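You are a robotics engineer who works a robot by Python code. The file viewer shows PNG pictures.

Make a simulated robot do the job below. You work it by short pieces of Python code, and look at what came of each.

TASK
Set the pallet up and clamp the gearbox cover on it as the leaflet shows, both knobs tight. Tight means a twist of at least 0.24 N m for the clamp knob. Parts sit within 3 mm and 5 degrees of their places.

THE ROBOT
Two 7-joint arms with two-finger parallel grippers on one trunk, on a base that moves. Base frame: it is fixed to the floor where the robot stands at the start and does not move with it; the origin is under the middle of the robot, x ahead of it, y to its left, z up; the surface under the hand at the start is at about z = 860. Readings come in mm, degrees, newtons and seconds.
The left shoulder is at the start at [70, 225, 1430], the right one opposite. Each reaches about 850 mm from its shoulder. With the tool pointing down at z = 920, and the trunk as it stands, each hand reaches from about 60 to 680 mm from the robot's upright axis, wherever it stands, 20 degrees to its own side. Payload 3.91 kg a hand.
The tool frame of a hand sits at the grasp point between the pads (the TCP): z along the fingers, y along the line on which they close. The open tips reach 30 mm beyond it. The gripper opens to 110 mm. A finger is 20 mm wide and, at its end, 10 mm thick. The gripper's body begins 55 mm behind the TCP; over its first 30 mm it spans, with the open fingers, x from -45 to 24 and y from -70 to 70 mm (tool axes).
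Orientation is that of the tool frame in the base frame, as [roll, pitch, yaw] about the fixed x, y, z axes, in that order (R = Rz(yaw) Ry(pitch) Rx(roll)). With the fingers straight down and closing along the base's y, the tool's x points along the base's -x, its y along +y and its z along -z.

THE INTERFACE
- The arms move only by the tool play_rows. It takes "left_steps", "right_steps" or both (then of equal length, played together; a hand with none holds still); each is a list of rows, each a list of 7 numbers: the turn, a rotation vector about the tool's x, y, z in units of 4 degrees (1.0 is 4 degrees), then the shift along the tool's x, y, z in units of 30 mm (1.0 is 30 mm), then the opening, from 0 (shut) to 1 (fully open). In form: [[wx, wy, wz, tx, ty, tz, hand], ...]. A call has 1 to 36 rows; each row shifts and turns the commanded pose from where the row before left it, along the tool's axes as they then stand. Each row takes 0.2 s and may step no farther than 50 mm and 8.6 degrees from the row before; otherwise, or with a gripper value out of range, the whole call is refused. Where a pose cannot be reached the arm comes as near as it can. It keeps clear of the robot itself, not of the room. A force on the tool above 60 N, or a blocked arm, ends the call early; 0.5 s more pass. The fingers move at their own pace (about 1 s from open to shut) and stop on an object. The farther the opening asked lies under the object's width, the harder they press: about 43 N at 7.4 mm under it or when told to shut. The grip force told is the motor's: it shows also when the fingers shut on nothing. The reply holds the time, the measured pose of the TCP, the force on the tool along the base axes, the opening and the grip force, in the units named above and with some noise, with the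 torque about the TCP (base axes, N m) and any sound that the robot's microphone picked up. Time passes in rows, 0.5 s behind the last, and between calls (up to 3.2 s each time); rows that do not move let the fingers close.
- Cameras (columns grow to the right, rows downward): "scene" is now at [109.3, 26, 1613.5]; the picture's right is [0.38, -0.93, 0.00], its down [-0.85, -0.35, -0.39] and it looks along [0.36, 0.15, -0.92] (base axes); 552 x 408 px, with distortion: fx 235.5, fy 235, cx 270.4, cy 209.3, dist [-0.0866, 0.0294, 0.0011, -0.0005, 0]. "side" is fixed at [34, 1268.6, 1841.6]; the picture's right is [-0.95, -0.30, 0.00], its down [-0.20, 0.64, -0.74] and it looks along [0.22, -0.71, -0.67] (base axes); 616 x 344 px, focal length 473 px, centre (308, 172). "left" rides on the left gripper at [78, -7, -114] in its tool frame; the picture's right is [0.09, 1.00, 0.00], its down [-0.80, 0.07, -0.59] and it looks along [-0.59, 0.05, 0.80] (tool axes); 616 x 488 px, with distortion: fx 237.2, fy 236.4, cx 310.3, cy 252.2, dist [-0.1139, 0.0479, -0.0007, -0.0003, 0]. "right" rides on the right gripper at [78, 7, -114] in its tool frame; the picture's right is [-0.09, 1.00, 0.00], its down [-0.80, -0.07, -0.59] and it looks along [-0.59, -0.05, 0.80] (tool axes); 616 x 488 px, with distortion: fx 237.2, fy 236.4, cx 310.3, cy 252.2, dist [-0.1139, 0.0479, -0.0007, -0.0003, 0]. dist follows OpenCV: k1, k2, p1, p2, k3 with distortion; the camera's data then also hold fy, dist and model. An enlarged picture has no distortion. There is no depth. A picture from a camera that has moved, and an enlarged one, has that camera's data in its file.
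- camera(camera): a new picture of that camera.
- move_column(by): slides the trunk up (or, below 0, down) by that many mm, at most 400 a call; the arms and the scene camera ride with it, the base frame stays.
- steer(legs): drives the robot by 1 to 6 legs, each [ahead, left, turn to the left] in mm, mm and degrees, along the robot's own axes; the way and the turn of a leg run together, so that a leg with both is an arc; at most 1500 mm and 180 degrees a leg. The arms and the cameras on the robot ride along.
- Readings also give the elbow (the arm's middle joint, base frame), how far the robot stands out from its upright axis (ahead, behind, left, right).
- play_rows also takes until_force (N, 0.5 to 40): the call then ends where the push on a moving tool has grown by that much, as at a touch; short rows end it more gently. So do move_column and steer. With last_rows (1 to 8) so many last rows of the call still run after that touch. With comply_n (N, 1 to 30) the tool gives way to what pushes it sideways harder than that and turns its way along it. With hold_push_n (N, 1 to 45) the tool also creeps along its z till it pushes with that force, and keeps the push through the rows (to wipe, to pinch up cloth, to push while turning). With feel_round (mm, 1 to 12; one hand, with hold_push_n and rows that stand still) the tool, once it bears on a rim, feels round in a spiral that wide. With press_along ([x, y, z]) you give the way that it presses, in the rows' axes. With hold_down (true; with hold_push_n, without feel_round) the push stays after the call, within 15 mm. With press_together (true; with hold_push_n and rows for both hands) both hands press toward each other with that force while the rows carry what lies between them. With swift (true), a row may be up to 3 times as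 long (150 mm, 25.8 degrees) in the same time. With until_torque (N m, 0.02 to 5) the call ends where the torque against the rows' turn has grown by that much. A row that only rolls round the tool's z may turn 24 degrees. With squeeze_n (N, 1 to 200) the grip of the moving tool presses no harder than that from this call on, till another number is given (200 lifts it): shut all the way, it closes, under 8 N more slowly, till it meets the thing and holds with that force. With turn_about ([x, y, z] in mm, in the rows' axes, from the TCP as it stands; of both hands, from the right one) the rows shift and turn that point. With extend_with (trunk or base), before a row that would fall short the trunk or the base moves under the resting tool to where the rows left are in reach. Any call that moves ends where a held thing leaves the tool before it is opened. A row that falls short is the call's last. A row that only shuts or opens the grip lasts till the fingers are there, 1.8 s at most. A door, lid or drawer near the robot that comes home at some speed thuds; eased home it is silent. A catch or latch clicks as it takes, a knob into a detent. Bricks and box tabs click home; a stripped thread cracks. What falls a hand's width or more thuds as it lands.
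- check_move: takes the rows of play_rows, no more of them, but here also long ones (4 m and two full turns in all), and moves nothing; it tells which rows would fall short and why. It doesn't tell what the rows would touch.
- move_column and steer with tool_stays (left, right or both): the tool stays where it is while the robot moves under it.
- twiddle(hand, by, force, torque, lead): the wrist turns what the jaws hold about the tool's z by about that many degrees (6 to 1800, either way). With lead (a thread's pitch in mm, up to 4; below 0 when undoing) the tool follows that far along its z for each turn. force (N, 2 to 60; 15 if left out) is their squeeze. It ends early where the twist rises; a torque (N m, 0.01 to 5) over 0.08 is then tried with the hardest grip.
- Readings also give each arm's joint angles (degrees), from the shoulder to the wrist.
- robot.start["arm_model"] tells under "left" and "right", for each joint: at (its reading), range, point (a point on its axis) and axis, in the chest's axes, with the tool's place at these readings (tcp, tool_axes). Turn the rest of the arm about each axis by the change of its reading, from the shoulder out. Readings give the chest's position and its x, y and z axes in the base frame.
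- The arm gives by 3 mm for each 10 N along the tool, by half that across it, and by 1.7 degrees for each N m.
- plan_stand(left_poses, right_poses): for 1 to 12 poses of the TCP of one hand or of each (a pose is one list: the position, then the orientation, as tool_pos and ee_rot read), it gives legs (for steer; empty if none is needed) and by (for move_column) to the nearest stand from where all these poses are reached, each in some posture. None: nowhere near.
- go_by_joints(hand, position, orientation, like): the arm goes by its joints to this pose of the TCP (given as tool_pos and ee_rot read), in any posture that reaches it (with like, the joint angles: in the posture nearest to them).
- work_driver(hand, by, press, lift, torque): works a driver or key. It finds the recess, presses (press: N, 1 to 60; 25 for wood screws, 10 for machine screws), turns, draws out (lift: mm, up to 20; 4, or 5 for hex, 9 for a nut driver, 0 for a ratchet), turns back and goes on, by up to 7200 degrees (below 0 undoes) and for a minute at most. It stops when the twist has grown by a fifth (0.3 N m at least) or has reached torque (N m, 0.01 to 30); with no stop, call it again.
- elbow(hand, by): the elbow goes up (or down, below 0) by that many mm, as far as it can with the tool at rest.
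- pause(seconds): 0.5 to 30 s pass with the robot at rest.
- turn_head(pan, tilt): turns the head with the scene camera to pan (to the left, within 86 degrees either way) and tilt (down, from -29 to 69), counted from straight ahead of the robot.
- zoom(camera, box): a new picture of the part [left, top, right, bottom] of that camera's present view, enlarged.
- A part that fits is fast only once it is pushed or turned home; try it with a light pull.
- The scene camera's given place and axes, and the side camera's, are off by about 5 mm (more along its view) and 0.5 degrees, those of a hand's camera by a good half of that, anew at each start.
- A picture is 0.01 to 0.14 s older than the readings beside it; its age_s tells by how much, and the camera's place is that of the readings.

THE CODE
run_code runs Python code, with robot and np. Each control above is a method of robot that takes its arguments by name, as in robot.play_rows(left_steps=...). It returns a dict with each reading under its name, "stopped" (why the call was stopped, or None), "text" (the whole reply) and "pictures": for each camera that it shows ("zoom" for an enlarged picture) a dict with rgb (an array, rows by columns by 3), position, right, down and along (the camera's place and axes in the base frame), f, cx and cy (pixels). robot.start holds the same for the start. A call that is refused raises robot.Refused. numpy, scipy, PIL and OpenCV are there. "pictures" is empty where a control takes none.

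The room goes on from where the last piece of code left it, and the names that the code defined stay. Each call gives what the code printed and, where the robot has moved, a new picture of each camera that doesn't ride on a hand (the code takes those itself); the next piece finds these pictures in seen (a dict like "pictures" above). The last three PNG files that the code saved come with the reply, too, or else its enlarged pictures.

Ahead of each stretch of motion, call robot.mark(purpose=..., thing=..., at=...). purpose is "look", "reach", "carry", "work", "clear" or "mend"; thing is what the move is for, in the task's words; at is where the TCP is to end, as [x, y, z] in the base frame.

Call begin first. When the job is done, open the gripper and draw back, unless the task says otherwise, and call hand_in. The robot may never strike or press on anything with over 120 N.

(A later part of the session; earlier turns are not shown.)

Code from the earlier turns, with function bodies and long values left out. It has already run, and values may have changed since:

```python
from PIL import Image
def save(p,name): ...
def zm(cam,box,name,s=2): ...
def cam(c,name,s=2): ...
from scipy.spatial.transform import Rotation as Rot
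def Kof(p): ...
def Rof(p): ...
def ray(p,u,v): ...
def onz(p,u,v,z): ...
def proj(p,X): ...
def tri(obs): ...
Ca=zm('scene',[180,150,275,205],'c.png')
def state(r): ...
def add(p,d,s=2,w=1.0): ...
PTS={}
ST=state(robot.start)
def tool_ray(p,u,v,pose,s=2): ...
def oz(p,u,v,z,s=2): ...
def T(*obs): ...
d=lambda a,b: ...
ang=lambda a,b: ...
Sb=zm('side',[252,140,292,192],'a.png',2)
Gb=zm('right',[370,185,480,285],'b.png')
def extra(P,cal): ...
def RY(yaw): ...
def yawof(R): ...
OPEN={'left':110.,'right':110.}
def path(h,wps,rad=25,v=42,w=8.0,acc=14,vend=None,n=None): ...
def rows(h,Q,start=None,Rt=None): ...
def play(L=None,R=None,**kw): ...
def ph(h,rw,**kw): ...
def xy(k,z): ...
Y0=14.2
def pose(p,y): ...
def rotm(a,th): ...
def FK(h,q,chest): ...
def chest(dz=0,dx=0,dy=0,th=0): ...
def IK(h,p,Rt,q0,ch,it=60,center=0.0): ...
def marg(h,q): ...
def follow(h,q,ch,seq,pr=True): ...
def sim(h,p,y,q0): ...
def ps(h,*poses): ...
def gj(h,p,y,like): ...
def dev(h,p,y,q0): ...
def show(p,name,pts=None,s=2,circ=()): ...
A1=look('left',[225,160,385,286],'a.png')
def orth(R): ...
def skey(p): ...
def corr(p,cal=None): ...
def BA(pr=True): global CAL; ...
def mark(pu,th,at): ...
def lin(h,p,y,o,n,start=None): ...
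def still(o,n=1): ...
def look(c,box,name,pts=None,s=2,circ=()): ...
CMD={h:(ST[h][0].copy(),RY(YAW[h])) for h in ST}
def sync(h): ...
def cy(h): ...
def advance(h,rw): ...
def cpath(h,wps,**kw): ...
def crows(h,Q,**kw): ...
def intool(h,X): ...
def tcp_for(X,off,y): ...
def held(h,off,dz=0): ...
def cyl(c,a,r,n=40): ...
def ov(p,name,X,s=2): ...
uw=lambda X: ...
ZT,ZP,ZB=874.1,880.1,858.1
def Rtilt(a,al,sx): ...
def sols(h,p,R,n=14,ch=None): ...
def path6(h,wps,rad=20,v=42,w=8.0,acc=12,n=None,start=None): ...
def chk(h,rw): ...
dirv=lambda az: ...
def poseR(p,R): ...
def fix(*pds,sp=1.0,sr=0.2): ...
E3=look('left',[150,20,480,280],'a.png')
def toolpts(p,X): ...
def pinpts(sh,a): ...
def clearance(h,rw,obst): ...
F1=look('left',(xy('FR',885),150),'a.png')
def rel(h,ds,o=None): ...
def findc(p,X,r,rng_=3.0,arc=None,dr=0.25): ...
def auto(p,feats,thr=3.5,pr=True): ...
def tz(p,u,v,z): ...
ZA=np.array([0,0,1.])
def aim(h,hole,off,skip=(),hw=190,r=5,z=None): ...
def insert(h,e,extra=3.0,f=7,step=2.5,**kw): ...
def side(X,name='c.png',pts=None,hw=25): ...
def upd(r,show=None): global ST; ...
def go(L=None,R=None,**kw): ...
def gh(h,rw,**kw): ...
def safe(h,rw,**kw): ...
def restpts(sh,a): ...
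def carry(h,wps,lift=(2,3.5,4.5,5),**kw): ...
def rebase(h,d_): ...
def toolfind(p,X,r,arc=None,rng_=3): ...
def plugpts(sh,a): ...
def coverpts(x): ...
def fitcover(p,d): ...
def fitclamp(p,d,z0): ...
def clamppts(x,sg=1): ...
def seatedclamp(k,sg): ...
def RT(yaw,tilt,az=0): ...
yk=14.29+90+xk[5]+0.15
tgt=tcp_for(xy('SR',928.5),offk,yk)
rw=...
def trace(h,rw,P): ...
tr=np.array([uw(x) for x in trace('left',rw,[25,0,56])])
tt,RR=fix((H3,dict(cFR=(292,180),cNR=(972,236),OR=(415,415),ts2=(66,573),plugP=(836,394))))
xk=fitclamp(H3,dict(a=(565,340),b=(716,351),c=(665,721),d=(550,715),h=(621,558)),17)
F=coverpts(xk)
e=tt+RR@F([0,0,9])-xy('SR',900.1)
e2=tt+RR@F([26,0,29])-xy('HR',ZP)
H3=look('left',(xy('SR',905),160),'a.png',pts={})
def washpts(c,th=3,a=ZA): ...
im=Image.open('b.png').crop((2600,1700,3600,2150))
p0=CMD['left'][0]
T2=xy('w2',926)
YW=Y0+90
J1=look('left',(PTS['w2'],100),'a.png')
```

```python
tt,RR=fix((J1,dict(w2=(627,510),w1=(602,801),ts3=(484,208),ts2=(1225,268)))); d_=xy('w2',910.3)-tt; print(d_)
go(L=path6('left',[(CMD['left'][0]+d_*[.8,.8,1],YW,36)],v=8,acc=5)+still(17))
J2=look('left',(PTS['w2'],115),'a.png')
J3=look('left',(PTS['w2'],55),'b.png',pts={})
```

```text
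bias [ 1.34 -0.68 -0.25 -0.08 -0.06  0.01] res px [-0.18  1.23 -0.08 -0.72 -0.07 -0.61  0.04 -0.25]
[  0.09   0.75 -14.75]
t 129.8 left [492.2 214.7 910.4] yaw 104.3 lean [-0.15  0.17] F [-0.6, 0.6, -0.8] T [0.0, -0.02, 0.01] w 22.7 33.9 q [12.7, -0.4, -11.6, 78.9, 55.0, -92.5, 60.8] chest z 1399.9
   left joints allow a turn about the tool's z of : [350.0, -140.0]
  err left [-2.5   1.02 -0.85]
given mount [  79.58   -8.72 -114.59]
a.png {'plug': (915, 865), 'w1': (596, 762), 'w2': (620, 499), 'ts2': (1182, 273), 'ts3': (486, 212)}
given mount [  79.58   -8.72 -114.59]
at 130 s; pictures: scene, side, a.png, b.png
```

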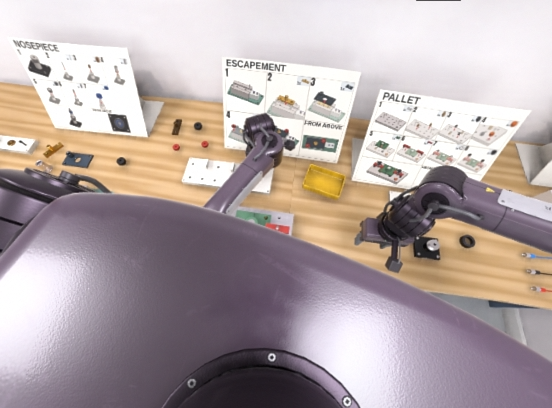

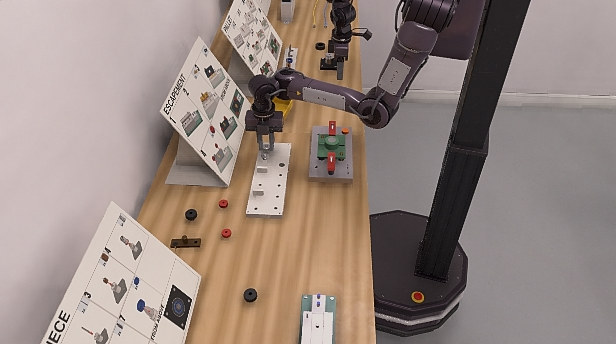

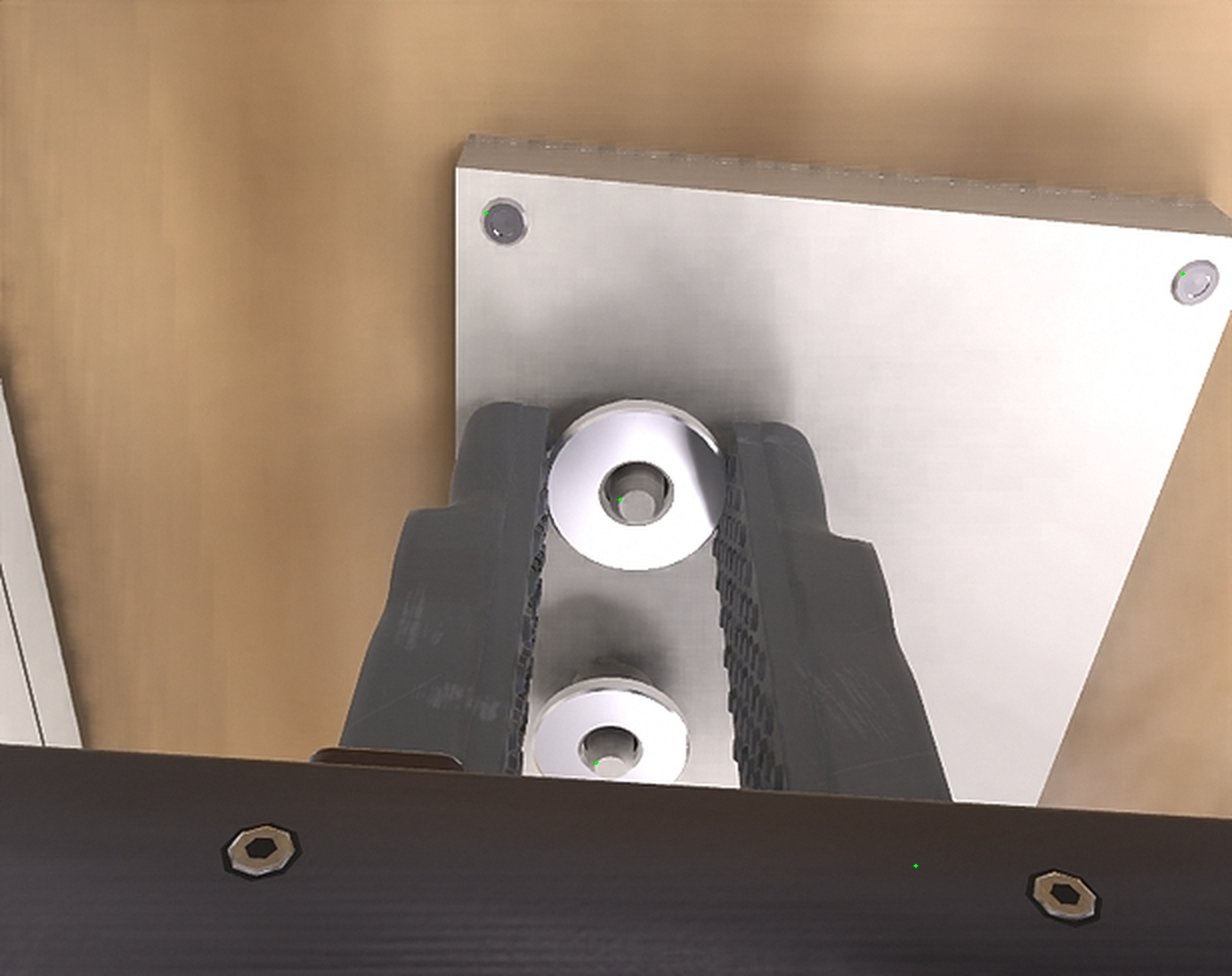

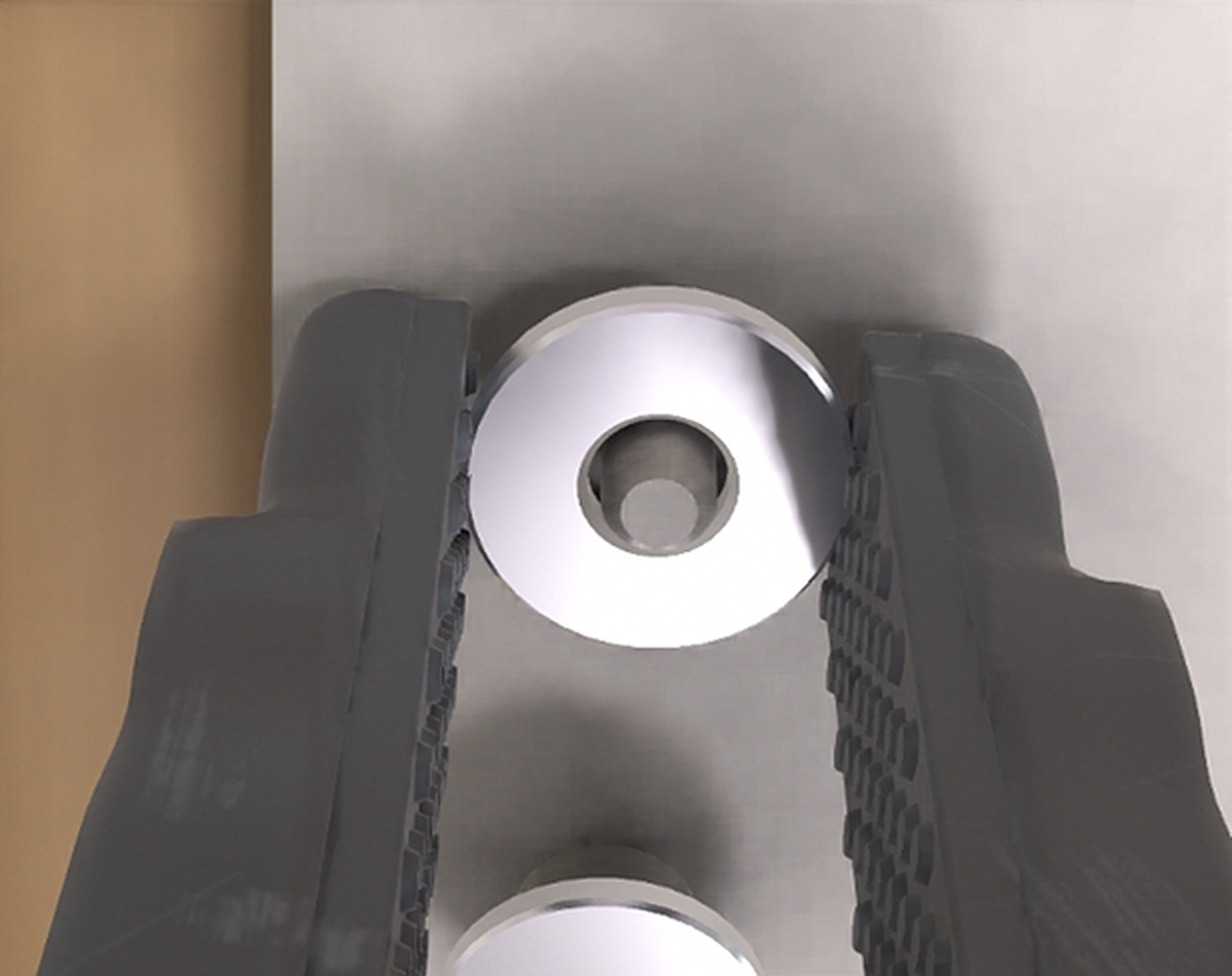

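```python
tt,RR=fix((J2,dict(w2=(637,506),ts3=(504,221),ts2=(1195,283)))); zw=tt[2]-886.6
o_,sc=toolfind(J3,[0,0,zw],4.9); offw=np.r_[o_[:2],zw+2.5]; print(offw,sc)
def carry(h,wps,lift=(2,3.5,4.5,5),**kw):
    r0=rel(h,[[0,0,d_] for d_ in lift]); st=(CMD[h][0]+[0,0,sum(lift)],CMD[h][1])
    return r0+path6(h,wps,start=st,**kw)+still(OPEN[h],2)
tgt=tcp_for(xy('SR',928),offw,YW); p0=CMD['left'][0]
mark('carry','washer',tgt-[0,0,14])
safe('left',carry('left',[(np.r_[p0[:2],950],YW,17),(tgt+[0,0,14],YW,17),(tgt,YW,17)],lift=(2,3.5,5),rad=[14,7],v=36,acc=9))
J2=look('left',(xy('SR',915),150),'a.png')
J3=look('left',(held('left',offw),55),'b.png',pts={}); print(toolfind(J3,[0,0,zw],4.9))
side(xy('SR',920),pts=toolpts(J3,washpts(offw,2.5,-ZA)));
```

```text
bias [ 2.36 -0.43  0.33 -0.03 -0.03  0.09] res px [-0.98  0.01 -0.09  0.22  0.47 -0.46]
[ 0.9   0.3  26.63] 14.257607456359358
16 every row is in reach [ 85.63 132.64   0.63]
t 133.1 left [316.   83.1 952.6] yaw 104.2 lean [-0.15  0.17] F [-0.6, 0.6, -1.1] T [0.01, 0.0, -0.01] w 22.7 33.8 q [2.0, 21.4, -56.4, 113.0, 65.6, -104.6, 97.3] chest z 1400.8
   left_mean force : [0.16, 0.08, -0.16]
   right_mean force : [0.04, -0.14, 0.35]
   left joints allow a turn about the tool's z of : [100.0, -80.0]
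  err left [ 0.16 -2.34 -2.03]
given mount [  76.68   -7.22 -113.68]
a.png {'PH': (829, 375), 'NR': (727, 589), 'NM': (705, 712), 'NL': (686, 814), 'MR': (606, 581), 'ML': (585, 808), 'FR': (482, 572), 'FM': (483, 698), 'FL': (483, 802), 'OR': (410, 410), 'OL': (436, 887), 'HL': (573, 943), 'SR': (619, 523), 'cNR': (975, 232), 'cFL': (383, 967), 'cFR': (286, 169), 'plug': (86, 857), 'ts2': (56, 566), 'HR': (631, 304), 'pinFR': (466, 640), 'tp1': (132, 922), 'plugP': (838, 391)}
given mount [  76.68   -7.22 -113.68]
(array([ 0.95,  0.3 , 24.13]), np.float64(15.502957056287812))
at 133 s; pictures: scene, side, a.png, b.png, c.png
```

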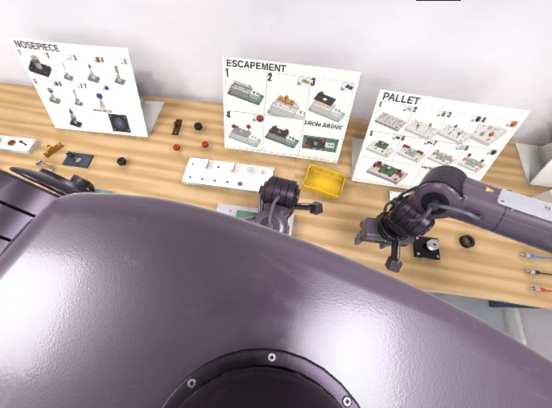

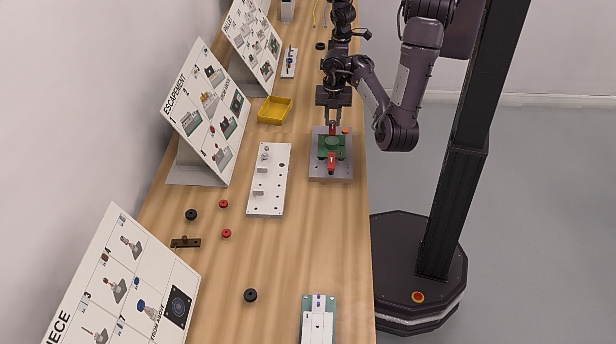

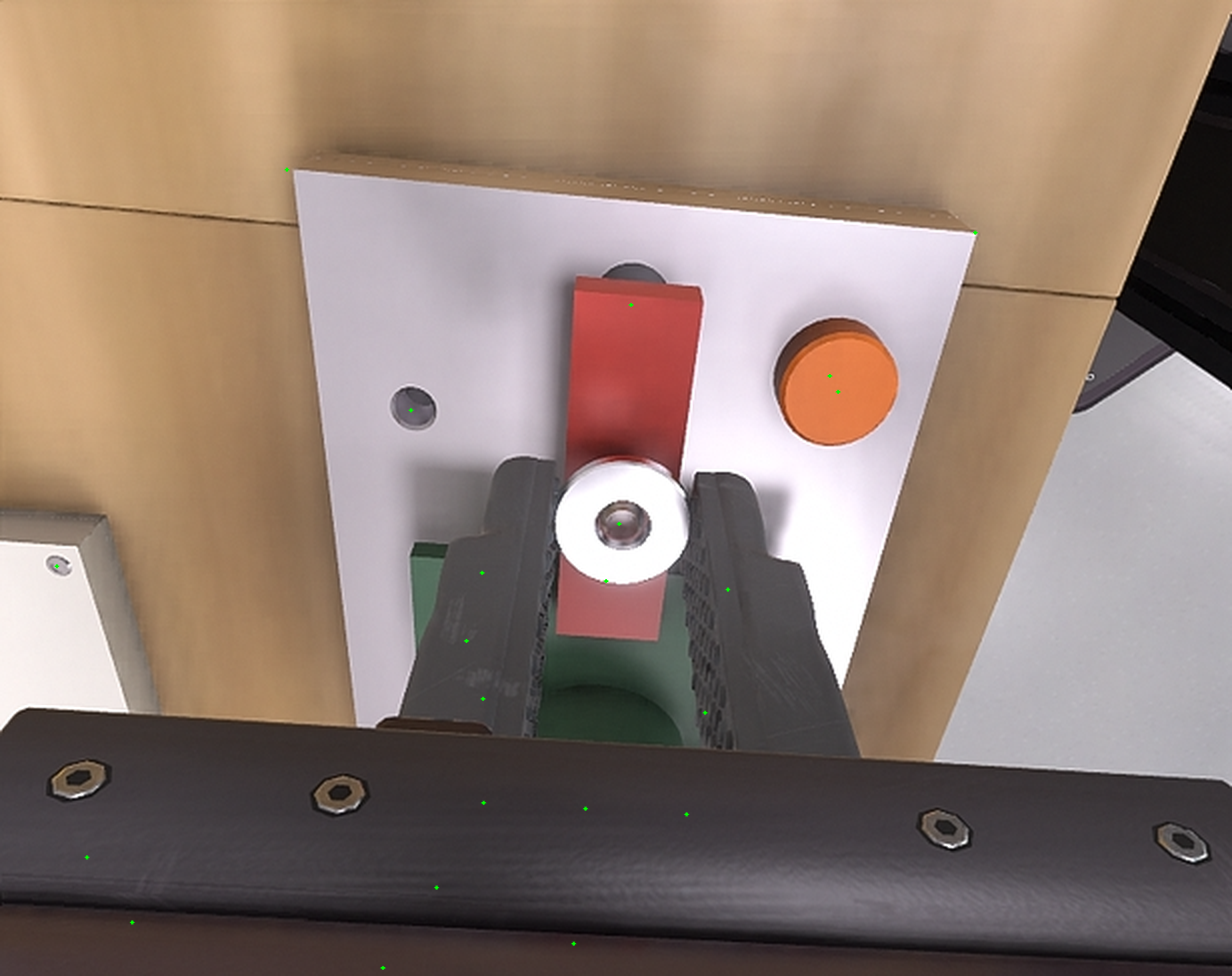

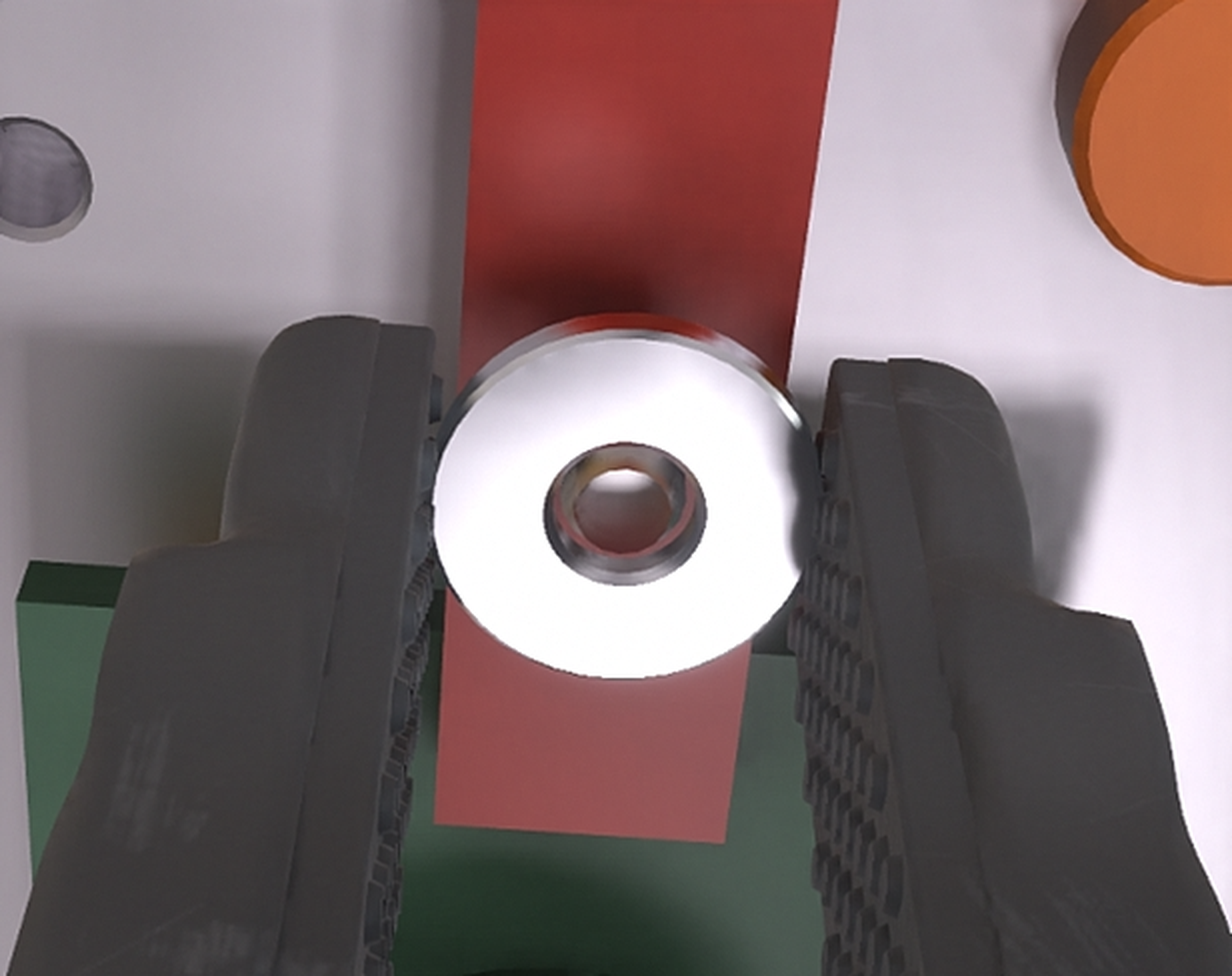

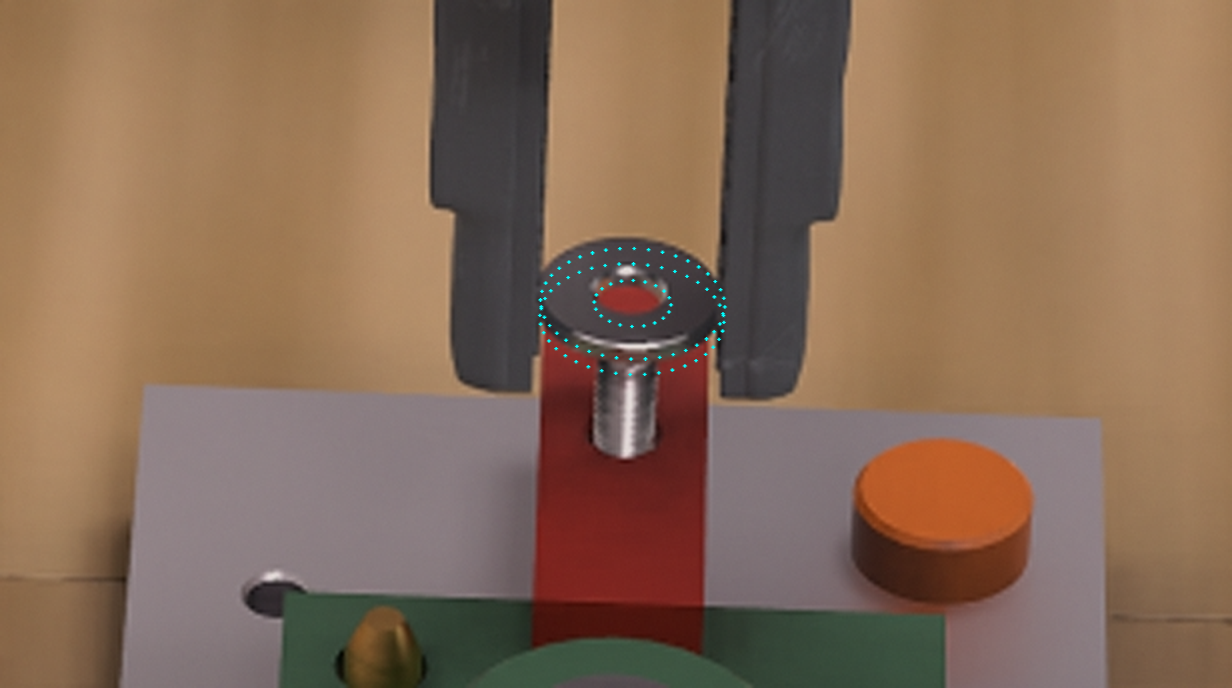

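```python
tt,RR=fix((J2,dict(cFR=(294,170),cNR=(976,233),OR=(414,408),ts2=(59,565),plugP=(839,391))),(J3,dict(SR=(623,511))))
e=tt+RR@offw-xy('SR',909.1); print(e)
ps_=side(xy('SR',920),pts=toolpts(J3,washpts(offw,2.5,-ZA)))
print(T((J3,625,515),(ps_,629,291))[0]-xy('SR',911.6))
```

```text
bias [ 0.7  -0.22  0.59  0.07  0.02  0.11] res px [-2.78  0.07  0.79  1.11 -0.08  1.93  0.89 -0.24  0.72  1.38  0.18 -1.32]
[ 0.78 -2.46 17.45]
[ 0.84 -2.92 18.16]
at 133 s; pictures: c.png
```

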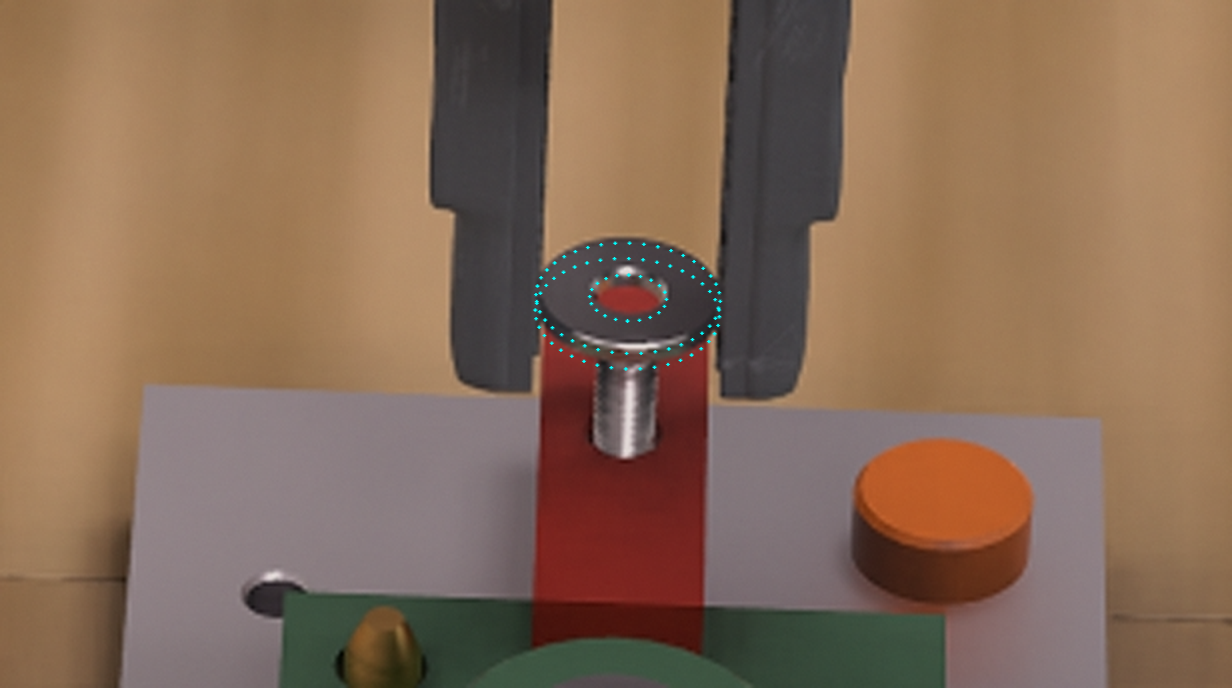

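```python
go(L=rel('left',[[-0.7,2.5,-1.0]])+still(17))
J3=look('left',(held('left',offw),55),'b.png',pts={})
J2=look('left',(xy('SR',915),150),'a.png',pts={k:PTS[k] for k in('cFR','cNR','OR','ts2','plugP')})
ps_=side(xy('SR',920),pts=washpts(xy('SR',926)))
```

```text
t 133.7 left [314.5  87.  952.4] yaw 104.2 lean [-0.15  0.17] F [-0.7, 0.0, 0.3] T [-0.01, -0.06, 0.0] w 22.7 34.1 q [1.5, 21.7, -56.0, 113.3, 65.8, -104.4, 96.9] chest z 1400.7
   left joints allow a turn about the tool's z of : [100.0, -80.0]
  err left [-0.64 -0.94 -1.23]
given mount [  78.44   -6.87 -115.29]
given mount [  78.44   -6.87 -115.29]
a.png {'cFR': (281, 165), 'cNR': (979, 230), 'OR': (407, 412), 'ts2': (50, 572), 'plugP': (840, 392)}
at 134 s; pictures: scene, side, b.png, a.png, c.png
```

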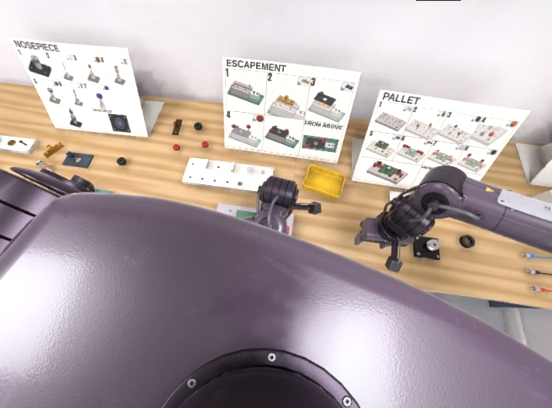

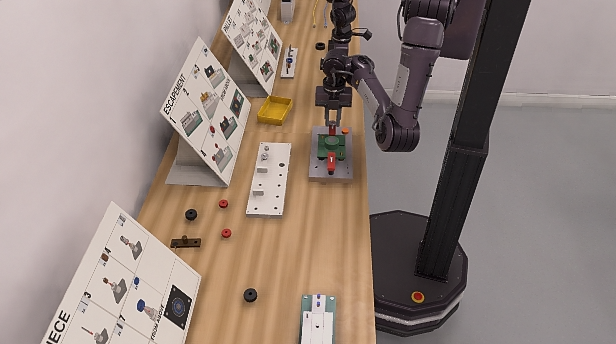

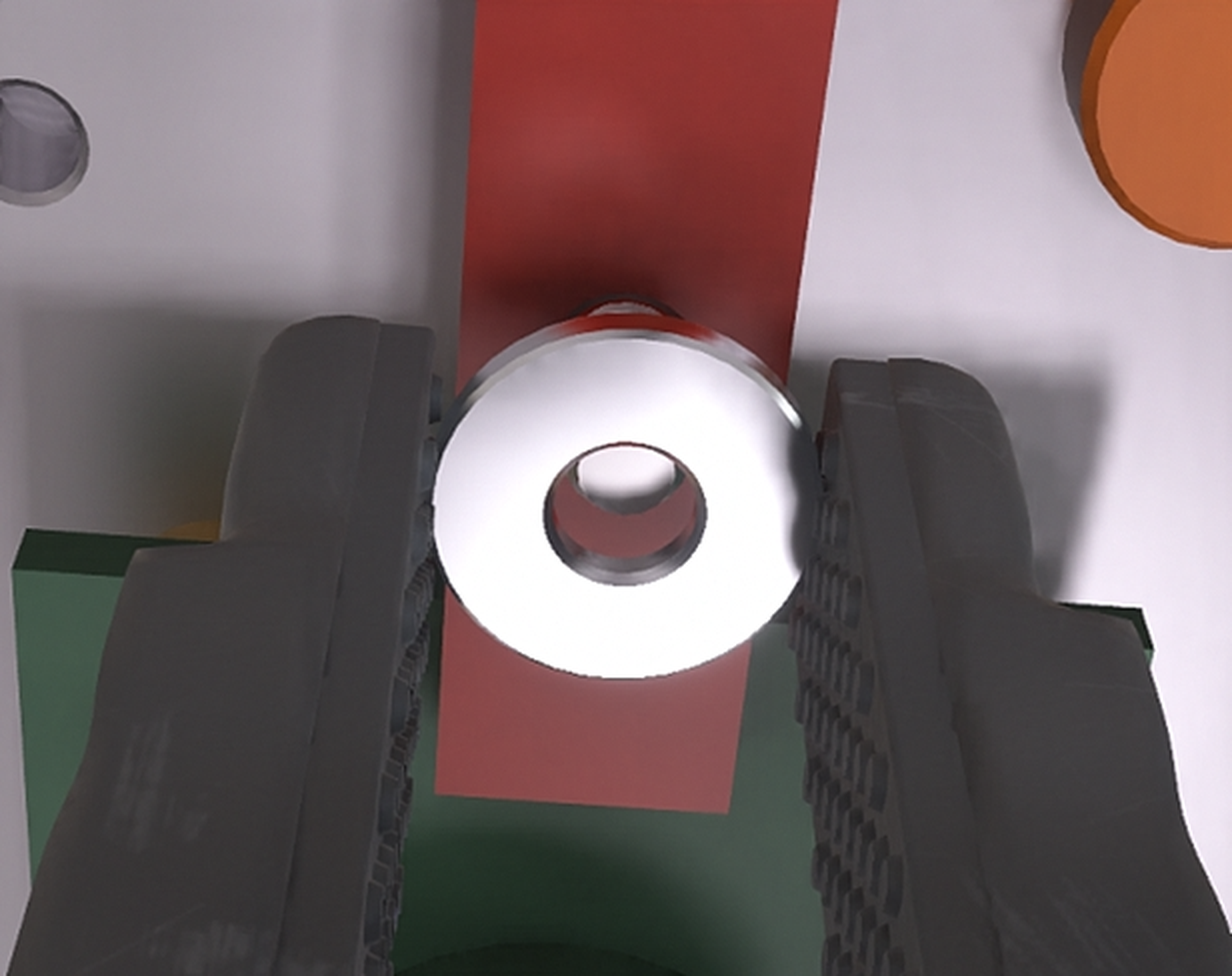

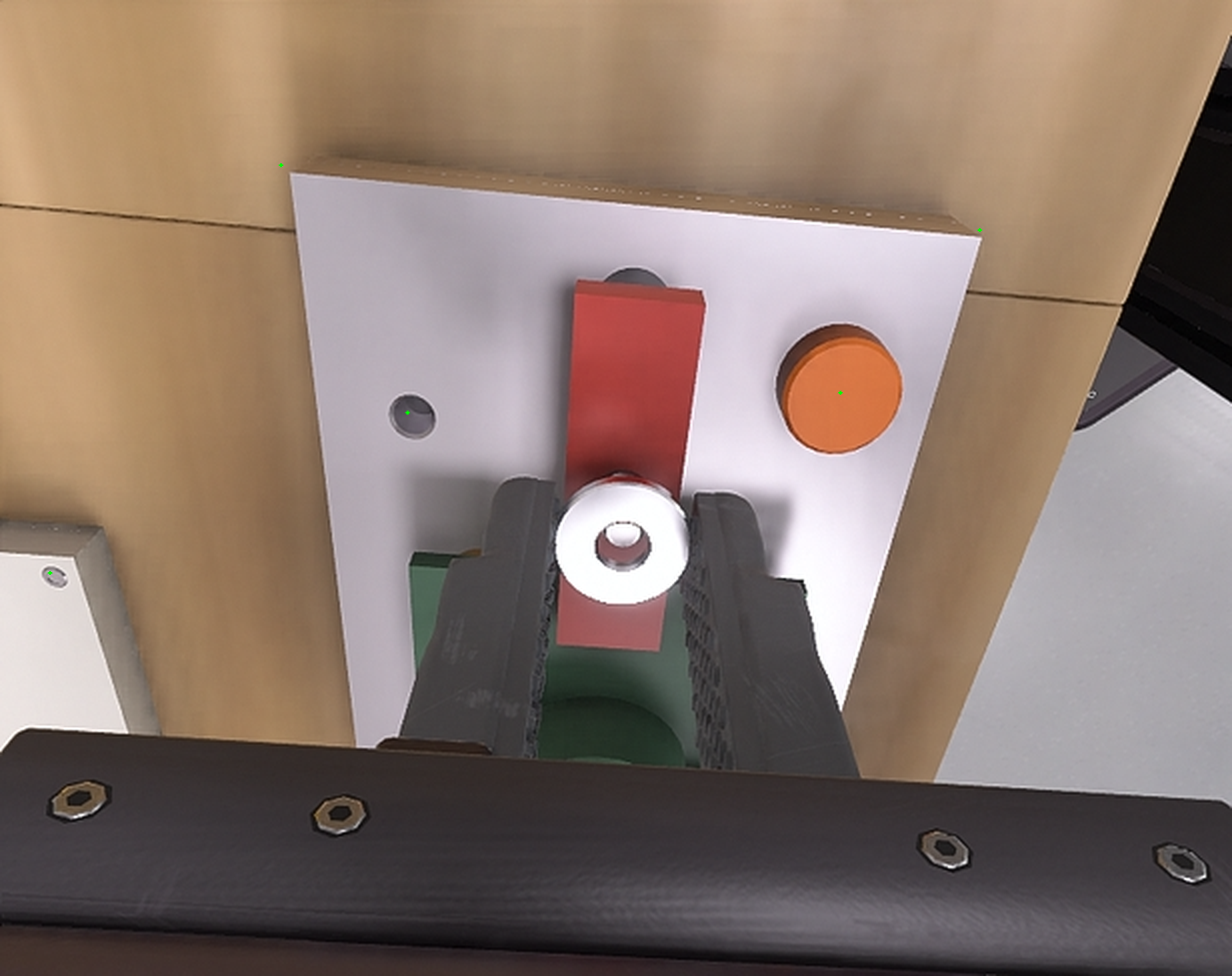

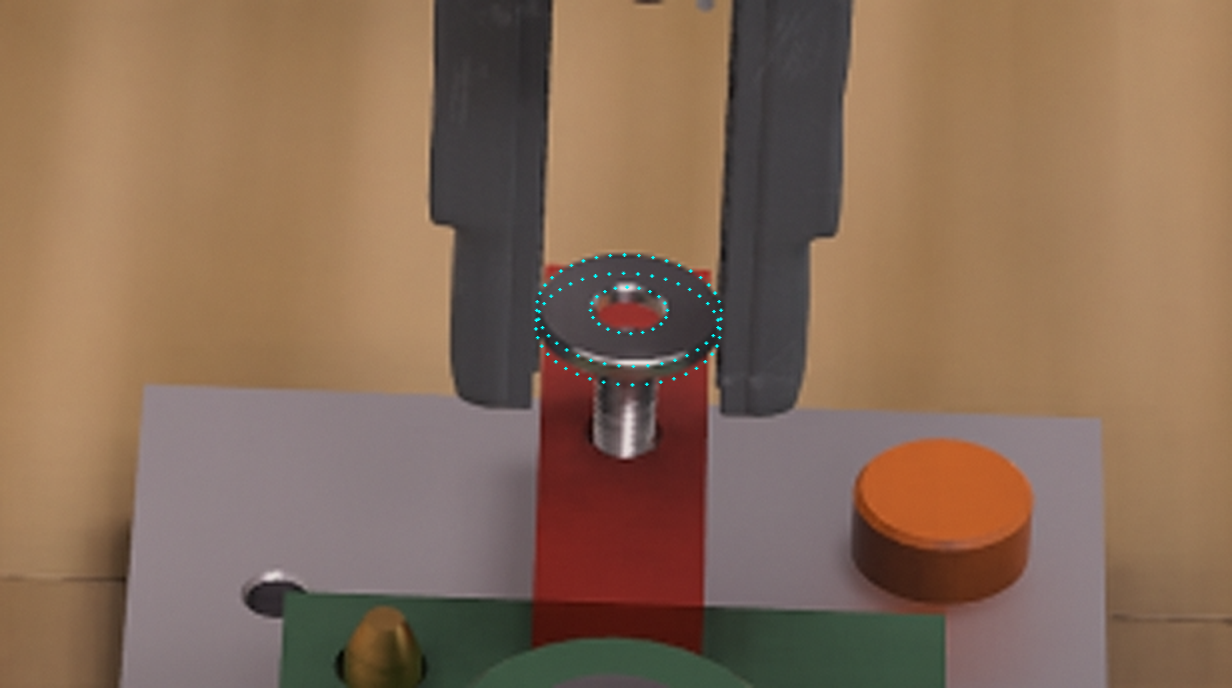

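```python
print(T((J3,625,515),(ps_,629,308))[0]-xy('SR',911.6))
r=go(L=rel('left',[[0,0,-1.5],[0,0,-1.5],[0,0,-2],[0,0,-2.5],[0,0,-3],[0,0,-2.7]]),until_force=4)
J3=look('left',(held('left',offw),55),'b.png',pts={})
ps_=side(xy('SR',920),pts=washpts(xy('SR',909.1),2.5))
```

```text
[-0.67  0.76 18.39]
t 135.7 left [313.4  87.5 940.9] yaw 104.2 lean [-0.15  0.17] F [-0.6, -0.3, -0.9] T [0.0, 0.01, 0.0] w 22.7 34.2 q [-0.4, 19.9, -54.2, 111.4, 66.5, -102.1, 94.2] chest z 1400.7
STOPPED: stopped in row 6 (left hand): the force on the tool changed by as much as was asked; the commanded pose now lies on the row's line, as far along as the tool got
   left joints allow a turn about the tool's z of : [100.0, -80.0]
  err left [-1.74 -0.44  0.47]
given mount [  79.29   -7.79 -115.29]
at 136 s; pictures: scene, side, b.png, c.png
```

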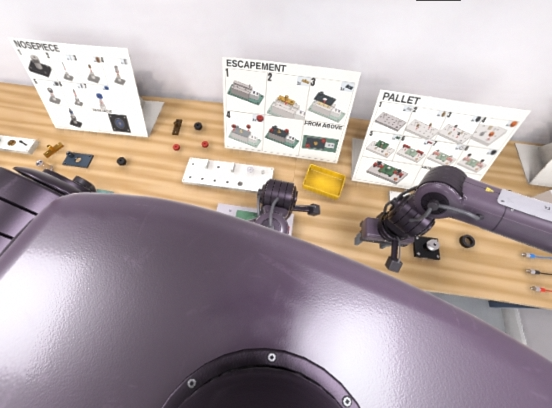

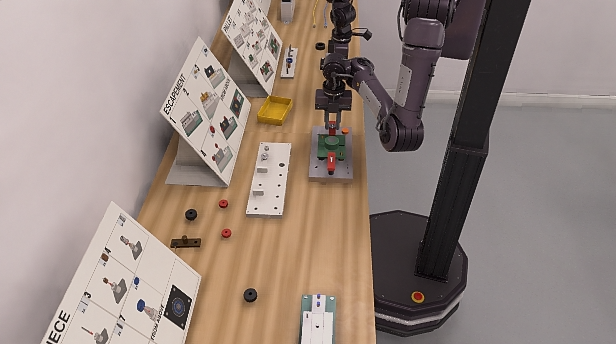

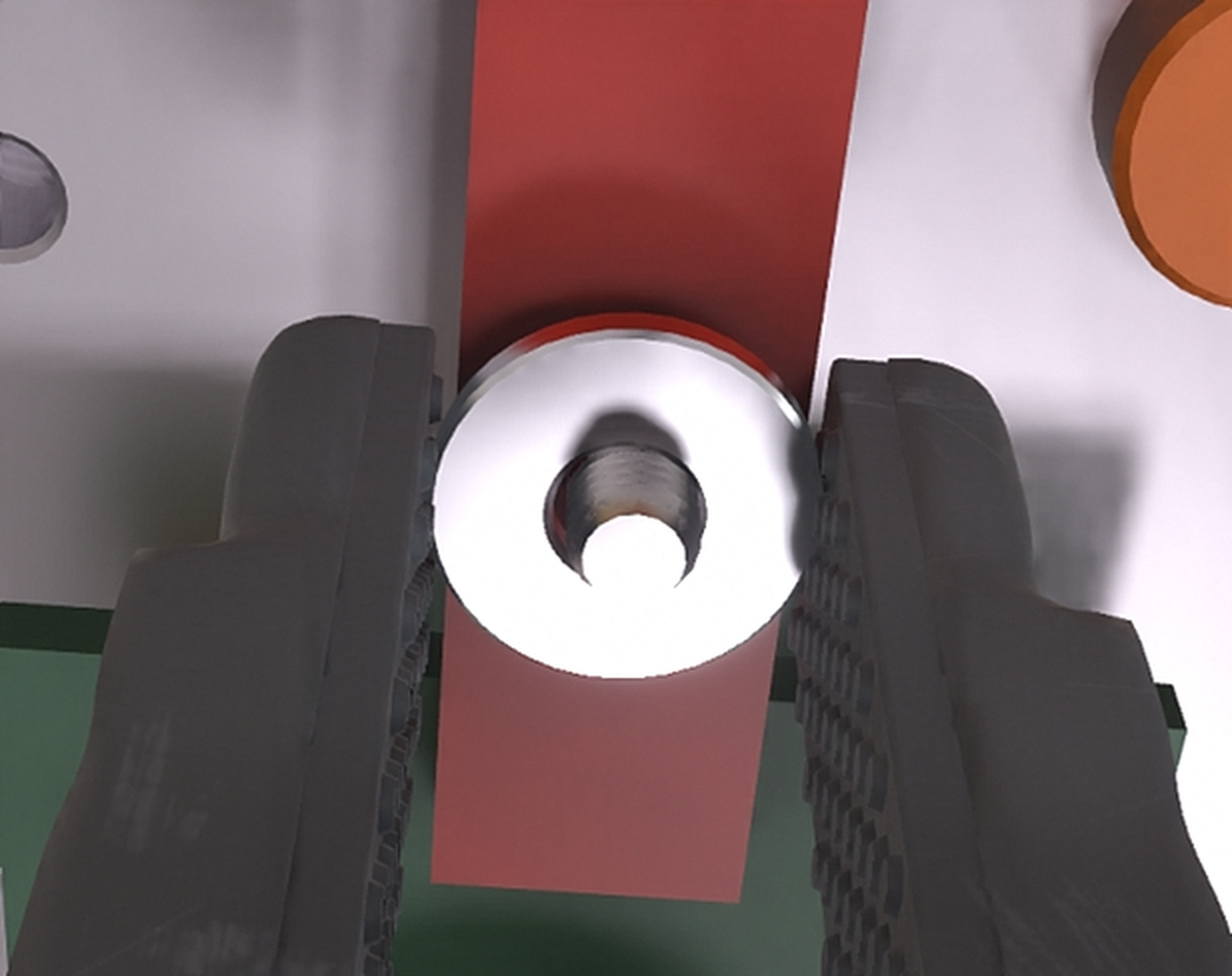

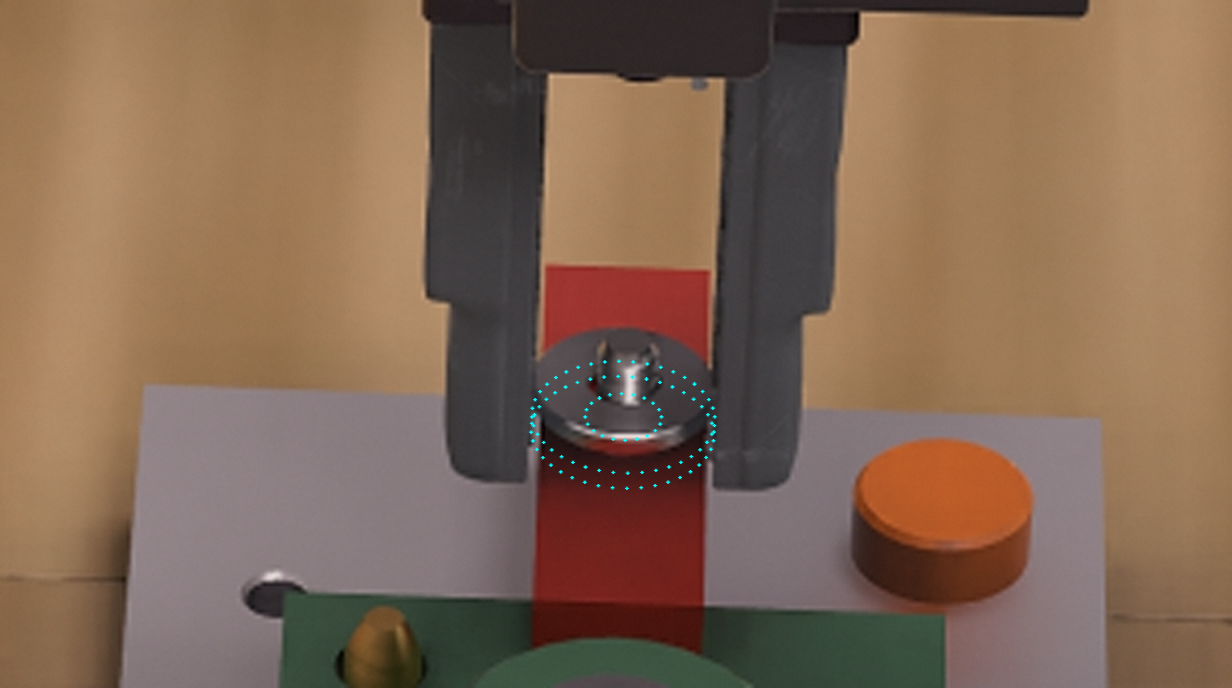

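```python
mark('clear','washer',ST['left'][0]); go(L=still(36))
rebase('left',[0,-0.8,0])
p0=CMD['left'][0]; T2=xy('w1',926)
mark('reach','washer',xy('w1',911))
safe('left',path6('left',[(np.r_[p0[:2],966],YW,36),(np.r_[T2[:2],948],YW,36),(T2,YW,36)],rad=[9,9])+still(36))
J1=look('left',(PTS['w1'],130),'a.png')
ps_=side(xy('SR',920),pts=washpts(xy('SR',909.1),2.5))
```

```text
t 136.9 left [313.6  88.  940.8] yaw 104.2 lean [-0.27  0.24] F [-0.3, 0.4, 0.8] T [0.04, -0.01, 0.02] w 35.8 0.0 q [-0.4, 19.9, -54.1, 111.3, 66.4, -102.2, 94.1] chest z 1400.7
   left_mean force : [-0.33, -0.43, 0.03]
   right_mean force : [-0.04, 0.09, -0.11]
   left joints allow a turn about the tool's z of : [100.0, -80.0]
  err left [-1.54  0.06 -0.1 ]
12 every row is in reach [ 74.77 121.63   0.  ]
t 139.3 left [481.3 259.  924.9] yaw 104.2 lean [-0.24  0.14] F [0.2, -0.1, 1.2] T [0.0, -0.01, 0.01] w 35.8 0.0 q [11.1, 4.2, -9.3, 83.2, 57.6, -96.8, 55.1] chest z 1400.1
   left joints allow a turn about the tool's z of : [70.0, -140.0]
  err left [-2.22  2.5  -1.1 ]
given mount [  78.21   -8.59 -114.3 ]
a.png {'plug': (917, 634), 'pin1': (879, 887), 'cl1': (582, 941), 'w1': (617, 502), 'c1d': (531, 803), 'c1a': (649, 807), 'w2': (644, 192), 'tp1': (852, 785)}
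at 139 s; pictures: scene, side, a.png, c.png
```

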